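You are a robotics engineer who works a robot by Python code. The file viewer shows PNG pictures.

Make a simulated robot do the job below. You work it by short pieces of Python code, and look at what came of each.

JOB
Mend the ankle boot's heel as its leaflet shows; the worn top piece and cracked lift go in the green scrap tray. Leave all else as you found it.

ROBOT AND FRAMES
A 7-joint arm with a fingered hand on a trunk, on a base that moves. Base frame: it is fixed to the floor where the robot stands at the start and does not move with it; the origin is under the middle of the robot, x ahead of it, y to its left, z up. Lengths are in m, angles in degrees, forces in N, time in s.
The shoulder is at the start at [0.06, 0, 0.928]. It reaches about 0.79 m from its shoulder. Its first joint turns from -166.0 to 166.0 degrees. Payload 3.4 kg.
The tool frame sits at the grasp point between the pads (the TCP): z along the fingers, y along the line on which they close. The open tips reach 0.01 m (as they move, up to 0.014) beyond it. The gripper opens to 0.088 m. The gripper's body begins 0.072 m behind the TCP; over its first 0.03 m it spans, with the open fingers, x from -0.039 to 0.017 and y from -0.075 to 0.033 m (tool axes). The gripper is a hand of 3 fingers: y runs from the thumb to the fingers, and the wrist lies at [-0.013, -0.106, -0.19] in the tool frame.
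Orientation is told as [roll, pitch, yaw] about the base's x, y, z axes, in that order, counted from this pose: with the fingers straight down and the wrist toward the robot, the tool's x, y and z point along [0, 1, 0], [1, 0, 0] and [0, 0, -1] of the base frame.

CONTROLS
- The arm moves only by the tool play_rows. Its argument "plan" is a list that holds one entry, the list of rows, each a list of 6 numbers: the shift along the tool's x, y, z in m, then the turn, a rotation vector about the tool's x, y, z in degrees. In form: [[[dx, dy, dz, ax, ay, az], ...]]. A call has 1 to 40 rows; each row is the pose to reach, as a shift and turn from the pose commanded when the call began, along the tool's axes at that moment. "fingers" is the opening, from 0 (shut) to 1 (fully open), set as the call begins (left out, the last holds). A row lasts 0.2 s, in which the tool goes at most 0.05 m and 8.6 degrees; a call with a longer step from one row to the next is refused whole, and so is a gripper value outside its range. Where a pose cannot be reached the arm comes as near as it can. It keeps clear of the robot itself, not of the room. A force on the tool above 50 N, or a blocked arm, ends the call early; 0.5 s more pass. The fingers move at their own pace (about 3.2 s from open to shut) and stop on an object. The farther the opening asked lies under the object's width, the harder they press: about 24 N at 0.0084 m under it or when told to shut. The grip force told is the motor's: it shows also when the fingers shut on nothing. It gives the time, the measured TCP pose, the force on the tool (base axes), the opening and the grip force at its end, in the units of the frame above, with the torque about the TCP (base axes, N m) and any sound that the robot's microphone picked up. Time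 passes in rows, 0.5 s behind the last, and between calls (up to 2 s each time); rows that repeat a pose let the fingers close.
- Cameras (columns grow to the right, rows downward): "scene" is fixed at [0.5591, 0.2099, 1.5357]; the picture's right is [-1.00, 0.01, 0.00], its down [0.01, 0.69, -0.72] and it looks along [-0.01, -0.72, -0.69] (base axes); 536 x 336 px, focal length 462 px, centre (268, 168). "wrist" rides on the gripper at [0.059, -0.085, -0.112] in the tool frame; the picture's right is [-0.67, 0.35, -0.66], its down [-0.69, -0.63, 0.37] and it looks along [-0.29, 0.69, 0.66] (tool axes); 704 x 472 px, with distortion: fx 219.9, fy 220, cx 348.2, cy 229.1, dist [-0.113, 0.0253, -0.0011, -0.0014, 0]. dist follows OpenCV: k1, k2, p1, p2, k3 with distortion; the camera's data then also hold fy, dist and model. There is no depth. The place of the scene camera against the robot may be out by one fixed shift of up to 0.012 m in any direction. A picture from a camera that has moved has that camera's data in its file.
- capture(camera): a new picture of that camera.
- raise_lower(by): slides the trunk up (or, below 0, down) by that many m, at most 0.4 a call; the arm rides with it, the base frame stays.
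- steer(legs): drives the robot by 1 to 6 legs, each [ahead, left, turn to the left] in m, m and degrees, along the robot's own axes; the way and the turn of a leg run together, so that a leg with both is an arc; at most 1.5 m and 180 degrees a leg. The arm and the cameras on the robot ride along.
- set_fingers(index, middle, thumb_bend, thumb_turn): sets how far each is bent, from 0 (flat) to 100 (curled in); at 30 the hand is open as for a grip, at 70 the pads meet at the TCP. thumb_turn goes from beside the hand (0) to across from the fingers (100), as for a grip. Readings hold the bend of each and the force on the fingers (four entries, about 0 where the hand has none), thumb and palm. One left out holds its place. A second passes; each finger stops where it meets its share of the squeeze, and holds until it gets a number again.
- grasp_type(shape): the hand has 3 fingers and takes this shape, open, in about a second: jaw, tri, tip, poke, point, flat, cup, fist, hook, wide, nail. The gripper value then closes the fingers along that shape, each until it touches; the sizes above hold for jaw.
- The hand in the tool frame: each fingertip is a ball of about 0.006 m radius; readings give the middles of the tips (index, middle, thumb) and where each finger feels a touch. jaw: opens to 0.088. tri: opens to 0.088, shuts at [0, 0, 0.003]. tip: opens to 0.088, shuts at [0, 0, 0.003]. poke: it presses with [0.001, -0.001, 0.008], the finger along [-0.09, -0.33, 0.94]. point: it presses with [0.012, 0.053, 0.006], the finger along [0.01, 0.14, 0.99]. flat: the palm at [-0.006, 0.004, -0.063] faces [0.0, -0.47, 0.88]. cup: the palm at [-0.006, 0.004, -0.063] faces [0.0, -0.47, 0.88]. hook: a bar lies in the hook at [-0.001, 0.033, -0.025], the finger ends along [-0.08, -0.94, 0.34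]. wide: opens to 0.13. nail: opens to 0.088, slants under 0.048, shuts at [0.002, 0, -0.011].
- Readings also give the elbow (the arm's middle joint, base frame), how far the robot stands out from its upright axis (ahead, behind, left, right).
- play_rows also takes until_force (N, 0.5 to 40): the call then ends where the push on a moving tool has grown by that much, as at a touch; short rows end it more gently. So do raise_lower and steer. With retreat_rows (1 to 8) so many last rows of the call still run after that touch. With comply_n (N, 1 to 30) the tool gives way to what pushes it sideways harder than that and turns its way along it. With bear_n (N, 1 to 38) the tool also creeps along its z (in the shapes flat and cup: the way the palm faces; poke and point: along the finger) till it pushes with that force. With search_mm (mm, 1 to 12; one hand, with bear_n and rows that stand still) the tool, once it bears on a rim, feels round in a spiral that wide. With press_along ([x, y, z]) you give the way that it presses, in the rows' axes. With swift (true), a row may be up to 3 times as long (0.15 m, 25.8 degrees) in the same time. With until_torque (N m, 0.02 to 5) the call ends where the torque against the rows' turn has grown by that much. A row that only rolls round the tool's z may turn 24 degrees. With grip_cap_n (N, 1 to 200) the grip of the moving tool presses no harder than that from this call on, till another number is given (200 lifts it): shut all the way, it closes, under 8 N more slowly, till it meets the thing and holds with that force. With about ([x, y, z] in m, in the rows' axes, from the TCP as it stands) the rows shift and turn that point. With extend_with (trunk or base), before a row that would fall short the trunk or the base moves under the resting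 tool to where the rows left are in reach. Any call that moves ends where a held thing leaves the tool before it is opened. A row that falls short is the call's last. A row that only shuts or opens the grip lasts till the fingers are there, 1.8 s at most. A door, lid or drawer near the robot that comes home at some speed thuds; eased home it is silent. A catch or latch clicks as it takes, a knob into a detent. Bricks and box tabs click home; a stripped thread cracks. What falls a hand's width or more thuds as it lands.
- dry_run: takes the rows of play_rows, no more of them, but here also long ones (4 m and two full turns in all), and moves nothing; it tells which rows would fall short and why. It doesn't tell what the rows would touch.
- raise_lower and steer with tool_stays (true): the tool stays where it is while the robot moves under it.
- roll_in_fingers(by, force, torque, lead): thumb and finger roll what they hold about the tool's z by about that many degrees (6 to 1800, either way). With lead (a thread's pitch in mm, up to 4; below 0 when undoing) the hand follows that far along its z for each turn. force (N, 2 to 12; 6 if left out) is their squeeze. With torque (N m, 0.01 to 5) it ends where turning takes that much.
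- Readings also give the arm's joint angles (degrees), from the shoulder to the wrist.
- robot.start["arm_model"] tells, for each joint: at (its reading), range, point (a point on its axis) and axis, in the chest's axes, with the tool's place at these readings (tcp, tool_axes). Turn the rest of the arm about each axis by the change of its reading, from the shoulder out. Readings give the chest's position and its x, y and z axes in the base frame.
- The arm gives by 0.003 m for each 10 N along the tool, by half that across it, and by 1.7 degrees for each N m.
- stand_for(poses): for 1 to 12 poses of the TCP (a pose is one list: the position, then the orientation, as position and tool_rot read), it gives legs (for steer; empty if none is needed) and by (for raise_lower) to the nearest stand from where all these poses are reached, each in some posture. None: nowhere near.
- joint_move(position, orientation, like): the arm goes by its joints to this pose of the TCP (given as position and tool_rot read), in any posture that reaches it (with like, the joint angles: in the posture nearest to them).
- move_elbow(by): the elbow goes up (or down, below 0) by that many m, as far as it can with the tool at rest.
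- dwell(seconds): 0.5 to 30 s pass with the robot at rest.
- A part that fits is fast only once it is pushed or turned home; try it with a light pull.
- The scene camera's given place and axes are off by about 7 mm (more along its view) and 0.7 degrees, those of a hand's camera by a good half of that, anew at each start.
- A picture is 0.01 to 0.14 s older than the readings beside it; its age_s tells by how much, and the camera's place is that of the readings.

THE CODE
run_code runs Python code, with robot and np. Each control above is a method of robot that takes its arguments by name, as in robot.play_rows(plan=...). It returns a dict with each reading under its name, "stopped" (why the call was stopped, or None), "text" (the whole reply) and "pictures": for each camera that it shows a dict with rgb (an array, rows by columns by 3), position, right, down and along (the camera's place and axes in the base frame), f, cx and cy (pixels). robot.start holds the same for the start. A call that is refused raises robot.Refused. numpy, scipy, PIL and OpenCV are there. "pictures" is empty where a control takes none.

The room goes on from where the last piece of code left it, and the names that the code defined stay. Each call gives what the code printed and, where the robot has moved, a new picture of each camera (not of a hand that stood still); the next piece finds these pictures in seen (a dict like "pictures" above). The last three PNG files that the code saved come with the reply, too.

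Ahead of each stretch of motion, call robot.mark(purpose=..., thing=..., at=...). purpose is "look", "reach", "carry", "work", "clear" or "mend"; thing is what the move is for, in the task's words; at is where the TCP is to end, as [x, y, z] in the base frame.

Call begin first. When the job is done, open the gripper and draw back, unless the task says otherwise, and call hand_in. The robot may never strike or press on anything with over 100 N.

Request:
begin()

```text
The code runs in /workdir/runs/start0.
t: 0.0
position: [0.2887, -0.2918, 1.1966]
tool_rot: [0.0, 0.0, 0.0]
force: [0.1, -0.5, -0.5]
ft_torque: [-0.03, -0.03, -0.01]
grip_width: 0.0875
grip_force: 0.0
shape: jaw
bend: [30.0, 30.0, 30.0, 97.0]
finger forces: [0.0, 0.0, 0.0, 0.0, 0.0, 0.0]
fingertips: [[0.0046, 0.0491, 0.0024], [-0.0087, 0.0494, 0.0024], [0.0008, -0.0498, 0.0009]]
joint angles: [60.2, 15.7, -12.8, 37.2, 41.0, 108.7, -52.0]
elbow: [0.1024, -0.0935, 1.1683]
trunk travel left (down, up): [-0.401, 0.189]
robot x, y, heading: [0.0004, -0.0024, -0.0]
stands out: [0.354, 0.245, 0.237, 0.354]
chest position: [-0.0003, -0.001, 0.9285]
chest axes: [[1.0, 0.0, 0.0007], [0.0, 1.0, 0.0], [-0.0007, 0.0, 1.0]]
at 0 s; pictures: scene, wrist
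```

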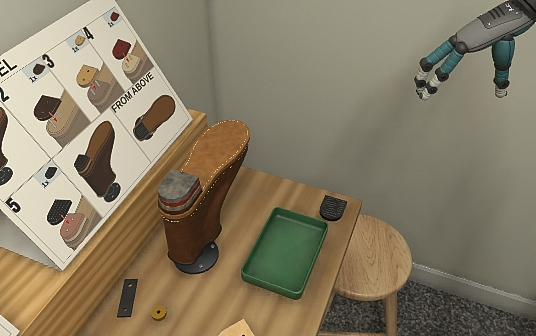

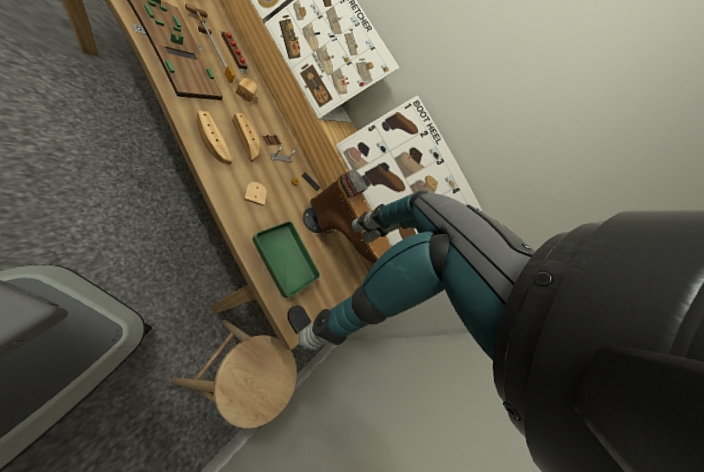

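```python
import numpy as np, cv2
from PIL import Image
s=robot.start
print(s.keys())
print(s['arm_model'])
for k,p in s['pictures'].items():
    print(k,{a:(b if a!='rgb' else b.shape) for a,b in p.items()})
def save(rgb,name,box=None,sc=3):
    im=Image.fromarray(rgb)
    if box: im=im.crop(box)
    im=im.resize((int(im.width*sc),int(im.height*sc)),Image.LANCZOS)
    im.save(name)
save(s['pictures']['scene']['rgb'],'a.png',None,3)
save(s['pictures']['scene']['rgb'],'b.png',(0,0,220,280),5)
save(s['pictures']['wrist']['rgb'],'c.png',(120,0,500,360),4)
```

```text
dict_keys(['stopped', 'text', 't', 'position', 'tool_rot', 'force', 'ft_torque', 'grip_width', 'grip_force', 'shape', 'bend', 'finger forces', 'fingertips', 'joint angles', 'elbow', 'trunk travel left (down, up)', 'robot x, y, heading', 'stands out', 'chest position', 'chest axes', 'pictures', 'arm_model'])
{'at': [60.19, 15.72, -12.82, 37.18, 40.97, 108.71, -51.97], 'range': [[-164.0, 164.0], [-84.0, 118.0], [-147.0, 147.0], [2.0, 147.0], [-164.0, 164.0], [-115.0, 115.0], [-172.0, 172.0]], 'point': [[0.0605, 0.0, -0.1532], [0.0606, 0.0, 0.0003], [0.0712, -0.0184, 0.0755], [0.1052, -0.0929, 0.2419], [0.1277, -0.1467, 0.3294], [0.1855, -0.3043, 0.4576], [0.2275, -0.3043, 0.4017]], 'axis': [[-0.0007, 0.0, -1.0], [0.8677, 0.4972, -0.0006], [0.1353, -0.235, 0.9625], [0.9522, 0.2995, -0.0607], [0.2734, -0.7461, 0.6071], [0.6294, 0.616, 0.4736], [0.6012, 0.0001, -0.7991]], 'slides': [False, False, False, False, False, False, False], 'tcp': [0.2912, -0.2916, 0.2677], 'tool_axes': [[0.0, 1.0, 0.0001], [1.0, 0.0, -0.0008], [-0.0008, 0.0001, -1.0]]}
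scene {'position': array([0.5591, 0.2099, 1.5357]), 'right': array([-0.9999,  0.0113,  0.    ]), 'down': array([ 0.0078,  0.6901, -0.7237]), 'along': array([-0.0082, -0.7236, -0.6902]), 'f': 461.6, 'cx': 268.0, 'cy': 168.0, 'age_s': 0.082, 'rgb': (336, 536, 3)}
wrist {'position': array([ 0.2052, -0.2331,  1.3077]), 'right': array([ 0.3483, -0.6694,  0.6562]), 'down': array([-0.6297, -0.6857, -0.3652]), 'along': array([ 0.6944, -0.286 , -0.6603]), 'f': 219.9, 'cx': 348.2, 'cy': 229.1, 'fy': 220.0, 'dist': array([-0.113 ,  0.0253, -0.0011, -0.0014,  0.    ]), 'model': 'radial', 'age_s': 0.066, 'rgb': (472, 704, 3)}
at 0 s; pictures: a.png, b.png, c.png
```

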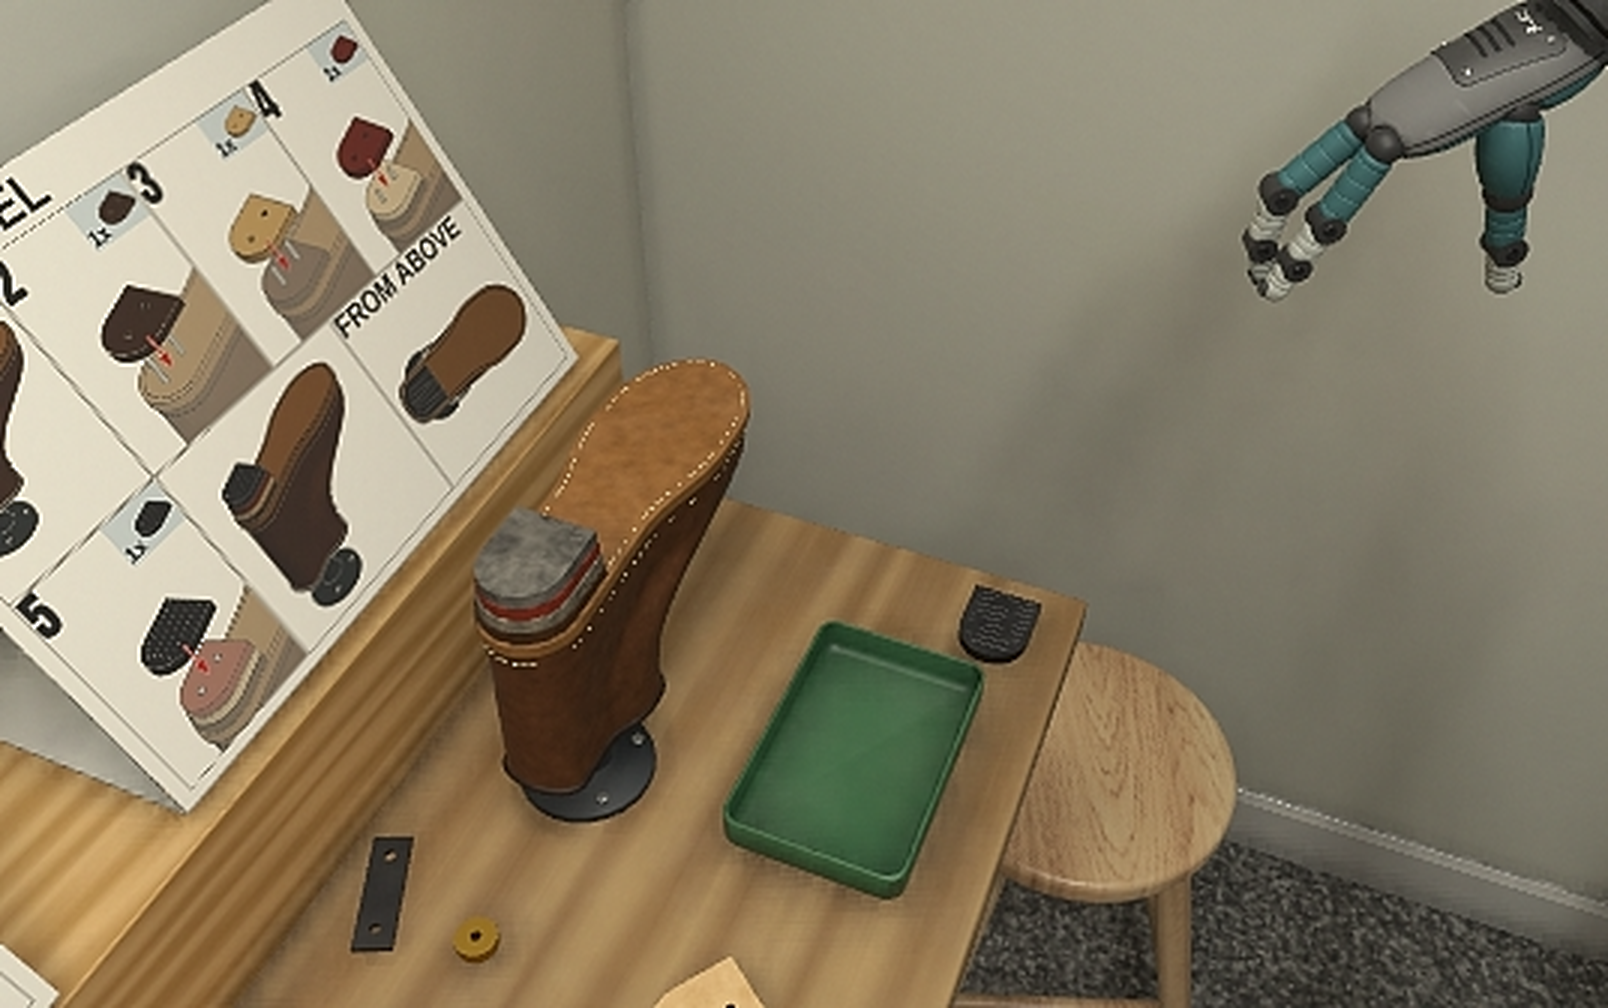

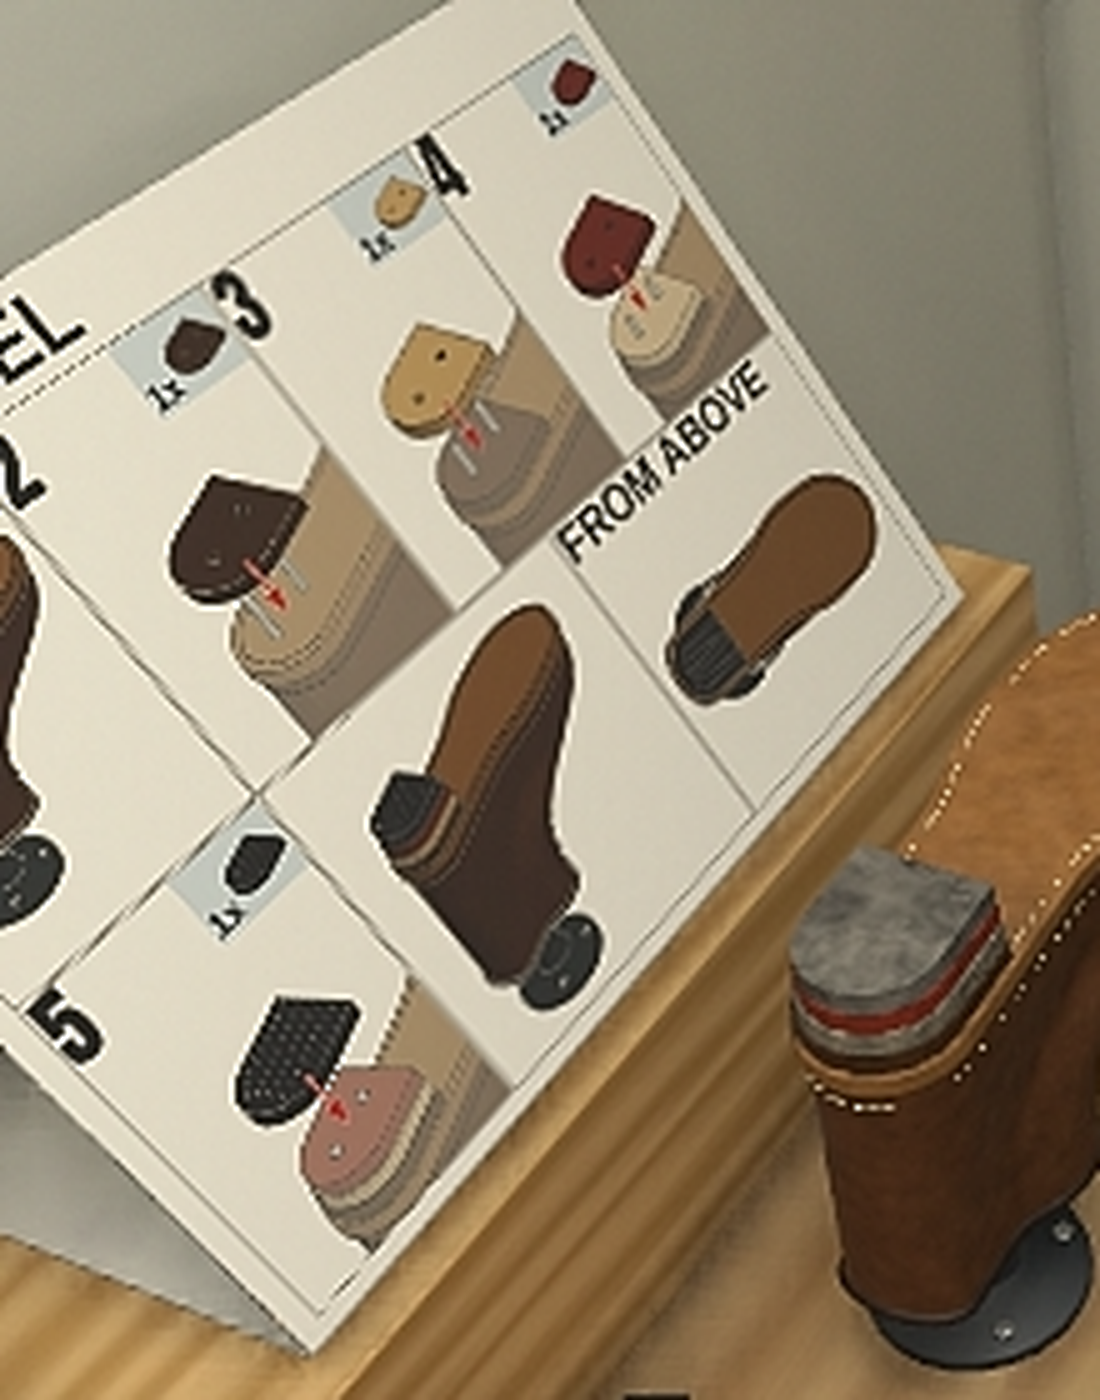

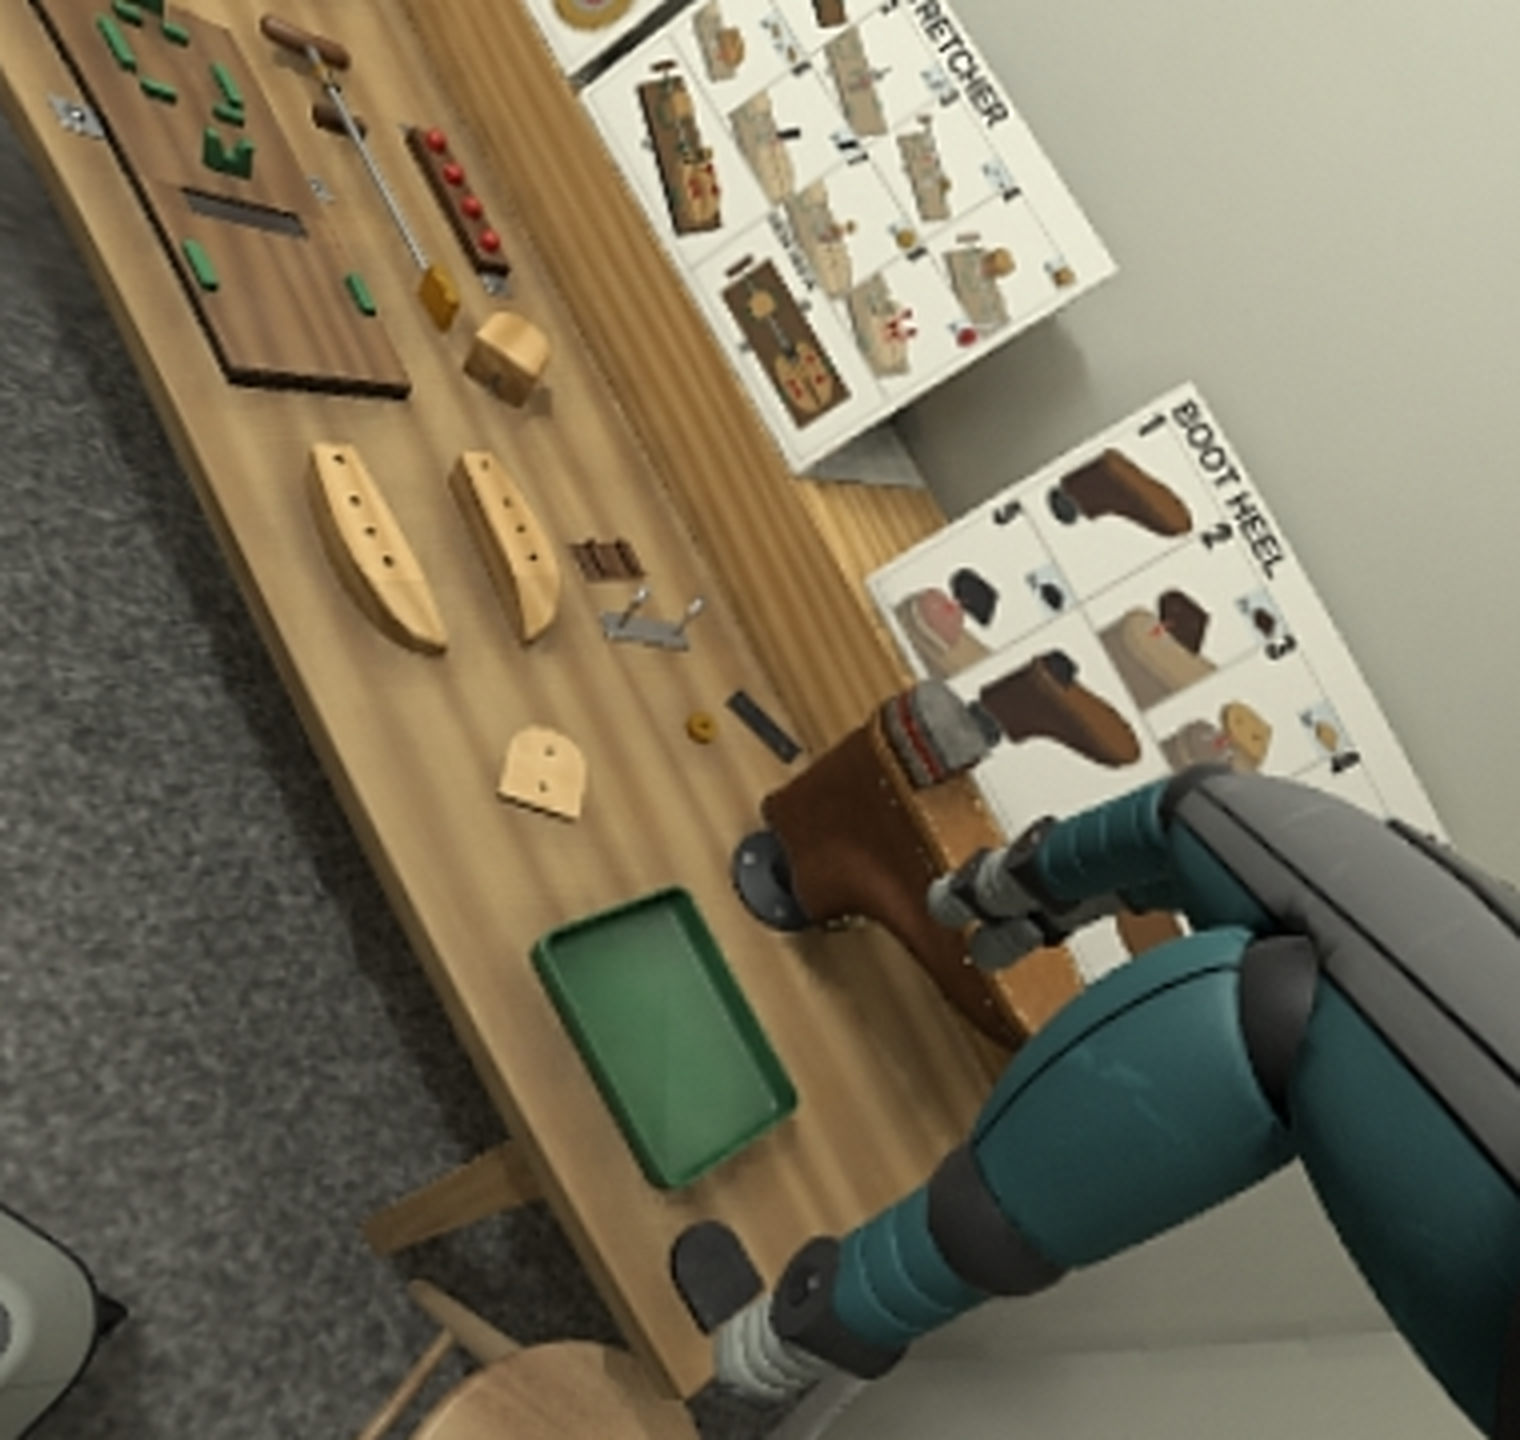

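```python
def avg(cam,n=8):
    ims=[]
    for i in range(n):
        r=robot.capture(camera=cam)
        p=r['pictures'][cam]
        ims.append(p['rgb'].astype(np.float32))
    p=dict(p); p['rgb']=np.clip(np.mean(ims,0)+0.5,0,255).astype(np.uint8); p['all']=ims
    return p,r
S0,r=avg('scene'); W0,r=avg('wrist')
print(r['text'])
print(np.std(S0['all'],0).mean(),np.std(W0['all'],0).mean())
def K(p): return np.array([[p['f'],0,p['cx']],[0,p.get('fy',p['f']),p['cy']],[0,0,1.]])
def Rc(p): return np.array([p['right'],p['down'],p['along']]).T
def D(p): return np.array(p.get('dist',np.zeros(5)),float)
def ray(p,uv):
    uv=np.array(uv,float).reshape(-1,1,2)
    n=cv2.undistortPointsIter(uv,K(p),D(p),None,None,(cv2.TERM_CRITERIA_COUNT|cv2.TERM_CRITERIA_EPS,100,1e-9)).reshape(-1,2)
    d=np.c_[n,np.ones(len(n))]@Rc(p).T
    return d/np.linalg.norm(d,axis=1)[:,None]
def proj(p,X):
    X=np.array(X,float).reshape(-1,3)
    c=(X-p['position'])@Rc(p)
    return cv2.projectPoints(c,np.zeros(3),np.zeros(3),K(p),D(p))[0].reshape(-1,2)
def onz(p,uv,z):
    d=ray(p,uv); t=(z-p['position'][2])/d[:,2]
    return p['position']+d*t[:,None]
def tri(obs):
    A=np.zeros((3,3));b=np.zeros(3)
    for p,uv in obs:
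        d=ray(p,uv)[0];M=np.eye(3)-np.outer(d,d);A+=M;b+=M@p['position']
    X=np.linalg.solve(A,b)
    return X,[np.round(proj(p,X)[0]-uv,1) for p,uv in obs]
from PIL import ImageDraw
def zoom(p,name,box,sc=8,step=10,pts=None,gamma=1.0,lines=None):
    rgb=p['rgb'] if isinstance(p,dict) else p
    if gamma!=1: rgb=(255*(rgb/255.)**gamma).astype(np.uint8)
    box=[int(b) for b in box]
    im=Image.fromarray(rgb).crop(box); im=im.resize((im.width*sc,im.height*sc),Image.BICUBIC)
    d=ImageDraw.Draw(im)
    f=lambda u,v:((u-box[0]+0.5)*sc,(v-box[1]+0.5)*sc)
    for u in range((box[0]//step+1)*step,box[2],step):
        x=f(u,0)[0]; d.line([x,0,x,8],fill=(255,255,0)); d.text((x+2,8),str(u),fill=(255,255,0))
        for v in range((box[1]//step+1)*step,box[3],step):
            y=f(u,v)[1]; d.ellipse([x-1,y-1,x+1,y+1],fill=(0,255,255))
    for v in range((box[1]//step+1)*step,box[3],step):
        y=f(0,v)[1]; d.line([0,y,8,y],fill=(255,255,0)); d.text((10,y-5),str(v),fill=(255,255,0))
    if pts is not None:
        for q in pts:
            x,y=f(*q); d.ellipse([x-2,y-2,x+2,y+2],fill=(255,0,255))
    if lines is not None:
        for L in lines:
            d.line([f(*q) for q in L],fill=(0,255,0),width=1)
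    im.save(name)
zoom(S0,'a.png',(140,150,230,240),12)
zoom(S0,'b.png',(100,180,370,336),5)
zoom(W0,'c.png',(230,155,390,355),7)
```

```text
taken
0.707136 4.104808
at 0 s; pictures: a.png, b.png, c.png
```

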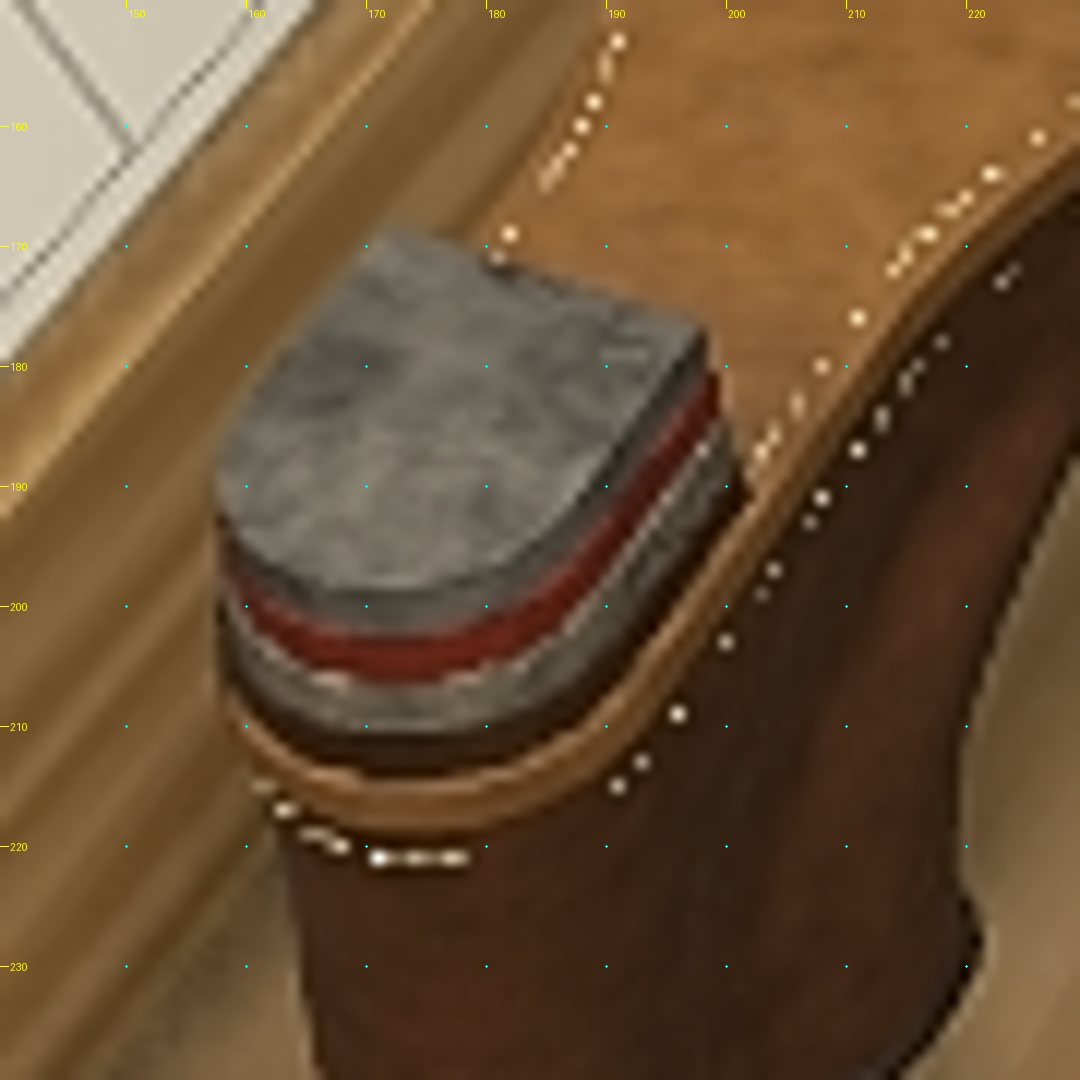

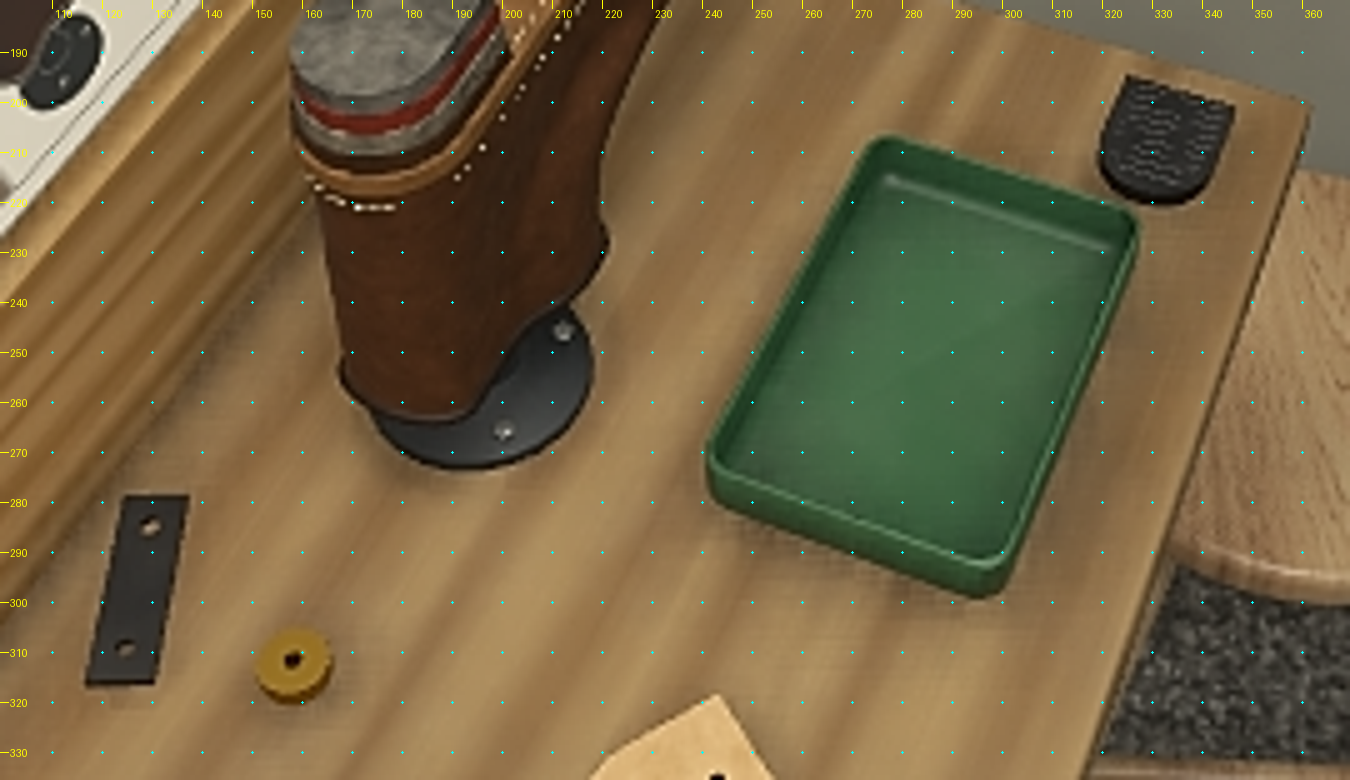

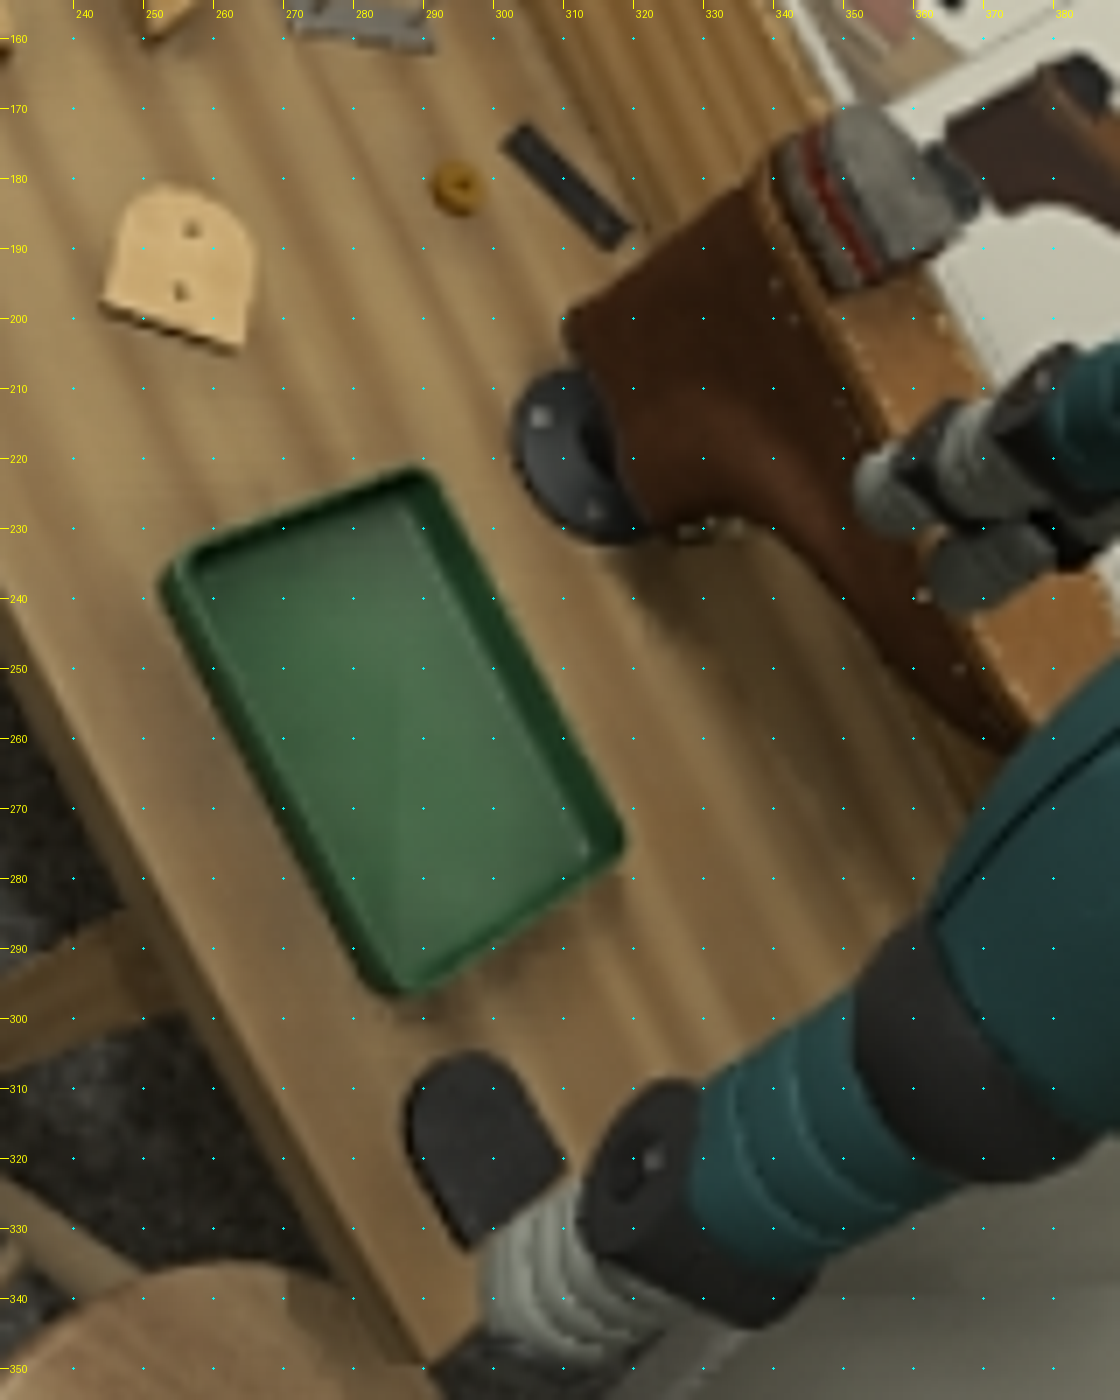

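```python
M={'screw1':((200.3,265.7),(306.8,214)),'screw2':((212.2,245.8),(314.5,227.5)),'nut':((158,311.5),(295.6,180.8)),
'tan_c':((243,318.5),(264.3,203.8)),'tan_h':((243,335.3),(255.3,196.3)),'tabcorner':((361.3,199.7),(291,349.3)),
'blk_c1':((325,194.5),(310.5,321)),'blk_c2':((346.5,201),(297,333.3)),'heel_c_near':((198.3,176.5),(357.7,193.5)),
'heel_c_far':((171.5,168),(367,186)),'bar1':((137.3,278.5),(316.7,190.5)),'bar2':((124.3,278.5),(320.3,187)),'bar3':((116.7,316),(304.7,171.8)),'bar4':((130.3,316),(301,175.3))}
for k,(a,b) in M.items():
    X,e=tri([(S0,a),(W0,b)]); print(k,X.round(4),e)
zoom(W0,'a.png',(0,0,704,472),2,50)
im=Image.fromarray(W0['rgb']).crop((325,85,485,245)).resize((1280,1280),Image.BICUBIC).rotate(60,Image.BICUBIC); im.save('b.png')
zoom(S0,'c.png',(400,0,536,120),9)
def Rrpy(rpy):
    from scipy.spatial.transform import Rotation as Ro
    return Ro.from_euler('xyz',rpy,degrees=True).as_matrix()@np.array([[0,1,0],[1,0,0],[0,0,-1.]])
tips=np.array(s['position'])+np.array(s['fingertips'])@Rrpy(s['tool_rot']).T
print(proj(S0,tips),proj(W0,tips))
```

```text
screw1 [ 0.6852 -0.3147  0.7681] [array([0.6, 1.1]), array([ 0.7, -0. ])]
screw2 [ 0.6652 -0.3614  0.7699] [array([0.6, 1.1]), array([ 0.7, -0. ])]
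nut [ 0.7514 -0.2145  0.7727] [array([0.7, 1.2]), array([ 0.7, -0. ])]
tan_c [ 0.5979 -0.2014  0.7692] [array([0.7, 1. ]), array([ 0.8, -0. ])]
tan_h [ 0.5967 -0.1698  0.7681] [array([1. , 1.3]), array([ 1., -0.])]
tabcorner [ 0.3354 -0.4994  0.7526] [array([1. , 1.3]), array([ 1.5, -0.3])]
blk_c1 [ 0.4195 -0.5054  0.7649] [array([0.8, 1.2]), array([ 1.2, -0.1])]
blk_c2 [ 0.3727 -0.4878  0.7624] [array([0.7, 1. ]), array([ 1.1, -0.2])]
heel_c_near [ 0.6713 -0.3509  0.9802] [array([0.3, 0.8]), array([ 0.5, -0. ])]
heel_c_far [ 0.7165 -0.3604  0.9897] [array([0.6, 1.6]), array([ 1.1, -0.1])]
bar1 [ 0.8048 -0.2896  0.7627] [array([0.8, 1.5]), array([ 0.9, -0. ])]
bar2 [ 0.8303 -0.2902  0.7637] [array([0.5, 1. ]), array([ 0.6, -0. ])]
bar3 [ 0.8277 -0.2123  0.7624] [array([0.6, 1.1]), array([ 0.6, -0. ])]
bar4 [ 0.8034 -0.2128  0.7602] [array([0.7, 1.3]), array([ 0.7, -0. ])]
[[434.68737054  92.53929155]
 [431.70205907  86.75590156]
 [510.06426755  89.40945657]] [[357.73965228 223.13219558]
 [368.13060904 233.78574623]
 [305.19157618 339.87706706]]
at 0 s; pictures: a.png, b.png, c.png
```

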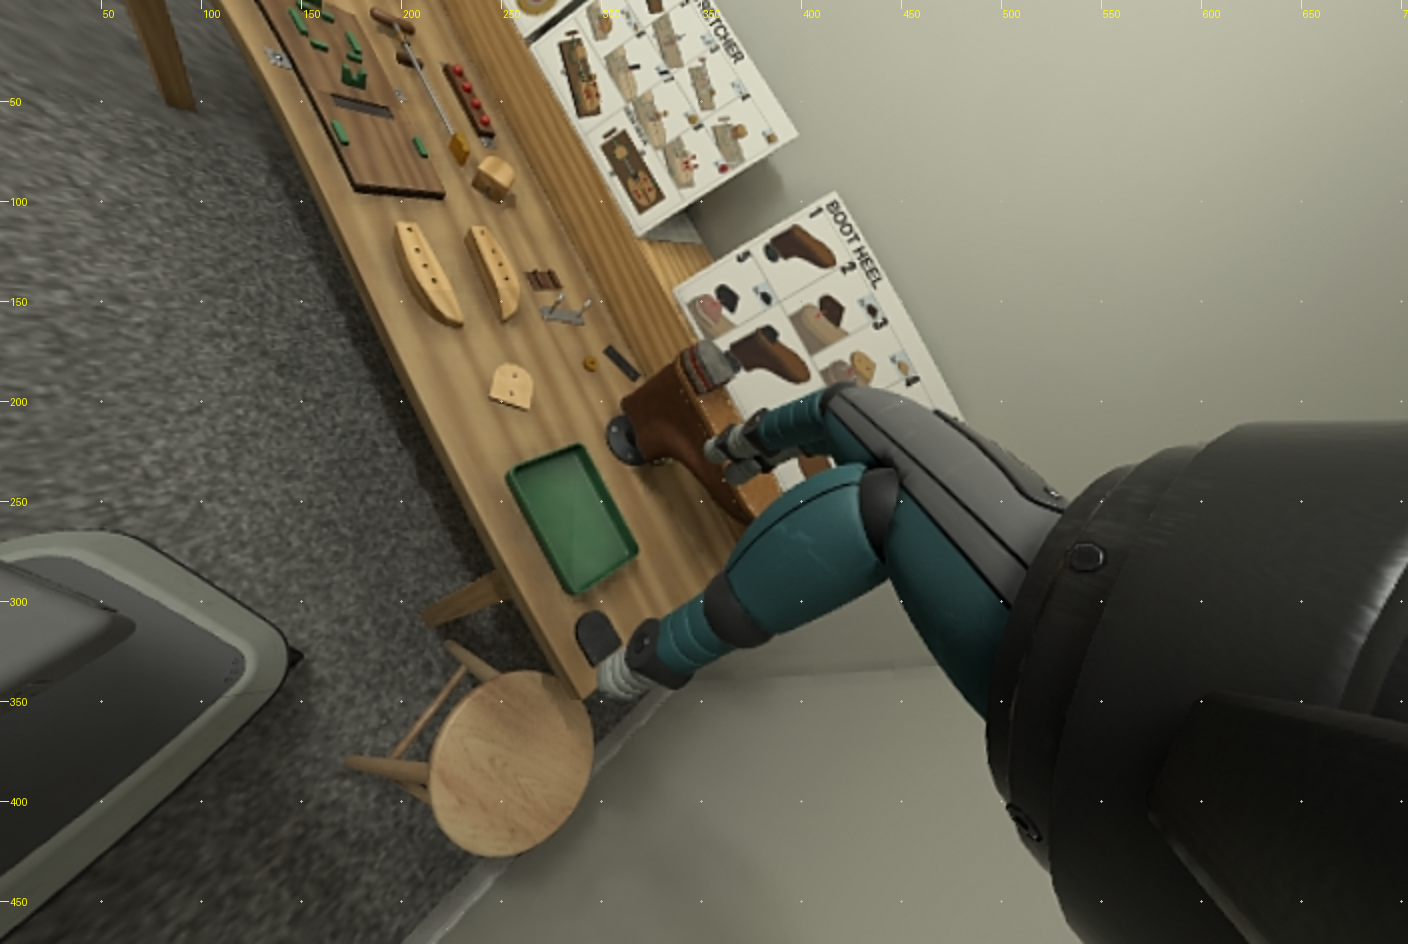

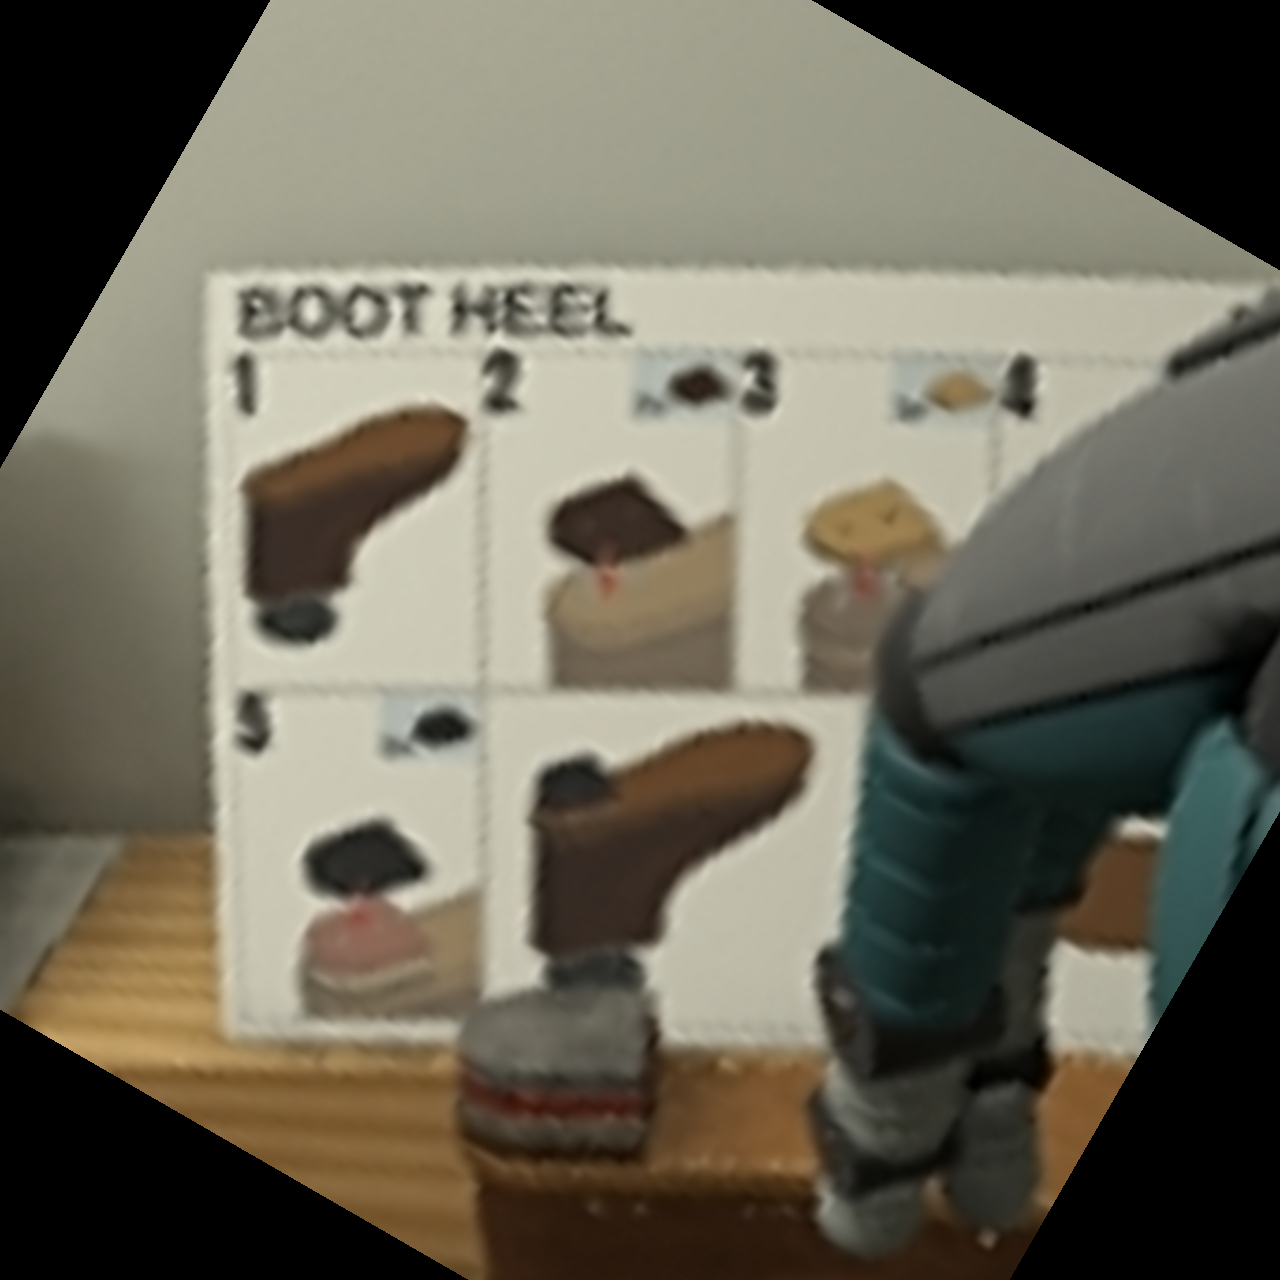

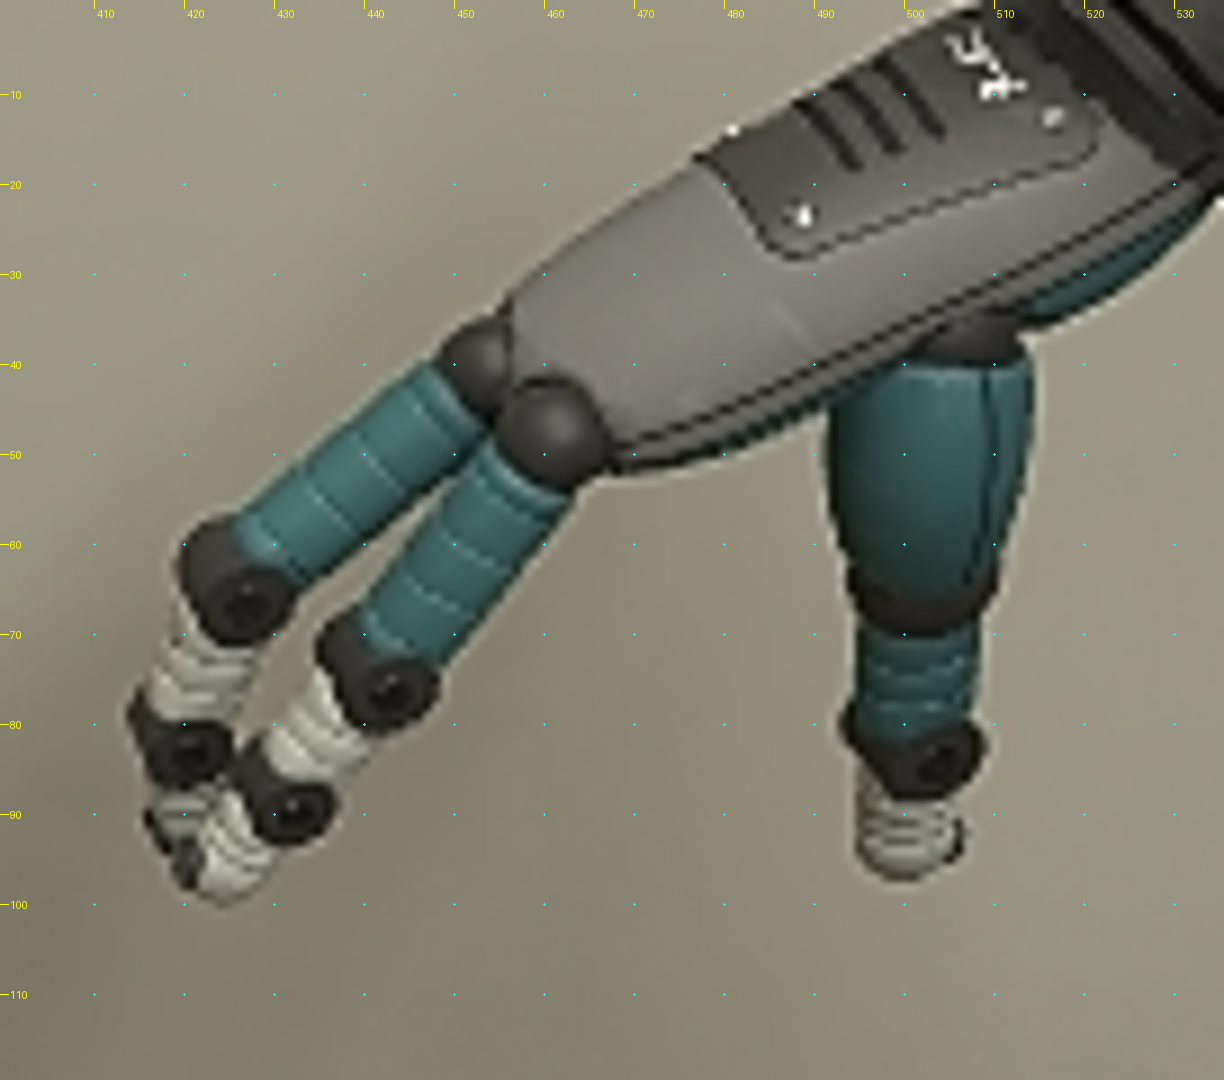

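```python
def ortho(p,z,xr,yr,res,name=None,grid=0.1,gamma=1.0,ret=False):
    # picture: up = +x, left = +y
    xs=np.arange(xr[1],xr[0],-res); ys=np.arange(yr[1],yr[0],-res)
    X,Y=np.meshgrid(xs,ys,indexing='ij'); P=np.c_[X.ravel(),Y.ravel(),np.full(X.size,z)]
    c=(P-p['position'])@Rc(p); x=c[:,0]/c[:,2]; y=c[:,1]/c[:,2]; r2=x*x+y*y; k1,k2,p1,p2,k3=D(p)
    f=1+k1*r2+k2*r2*r2
    u=(x*f+2*p1*x*y+p2*(r2+2*x*x))*p['f']+p['cx']; v=(y*f+p1*(r2+2*y*y)+2*p2*x*y)*p.get('fy',p['f'])+p['cy']
    u[c[:,2]<=0]=-10
    im=cv2.remap(p['rgb'],u.reshape(X.shape).astype(np.float32),v.reshape(X.shape).astype(np.float32),cv2.INTER_CUBIC)
    if gamma!=1: im=(255*(im/255.)**gamma).astype(np.uint8)
    if ret: return im
    im=Image.fromarray(im); d=ImageDraw.Draw(im)
    for gx in np.arange(np.ceil(xr[0]/grid)*grid,xr[1],grid):
        r_=(xr[1]-gx)/res; d.text((2,r_-5),'%.2f'%gx,fill=(255,255,0))
        for gy in np.arange(np.ceil(yr[0]/grid)*grid,yr[1],grid):
            c_=(yr[1]-gy)/res; d.ellipse([c_-1.5,r_-1.5,c_+1.5,r_+1.5],fill=(0,255,255)); d.text((c_-10,2),'%.2f'%gy,fill=(255,255,0))
    if name: im.save(name)
    return im
ortho(W0,0.76,(0.1,1.1),(-0.8,0.5),0.001,'a.png')
ortho(W0,0.0,(-0.4,1.1),(-1.2,0.6),0.0015,'b.png')
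ortho(S0,0.985,(0.58,0.8),(-0.62,-0.25),0.0003,'c.png',grid=0.02)
print(onz(W0,[(291,349),(230,240),(110,0)],0.76))
```

```text
[[ 0.33184265 -0.49229313  0.76      ]
 [ 0.45145616 -0.20695749  0.76      ]
 [ 0.74043986  0.47246753  0.76      ]]
at 0 s; pictures: a.png, b.png, c.png
```

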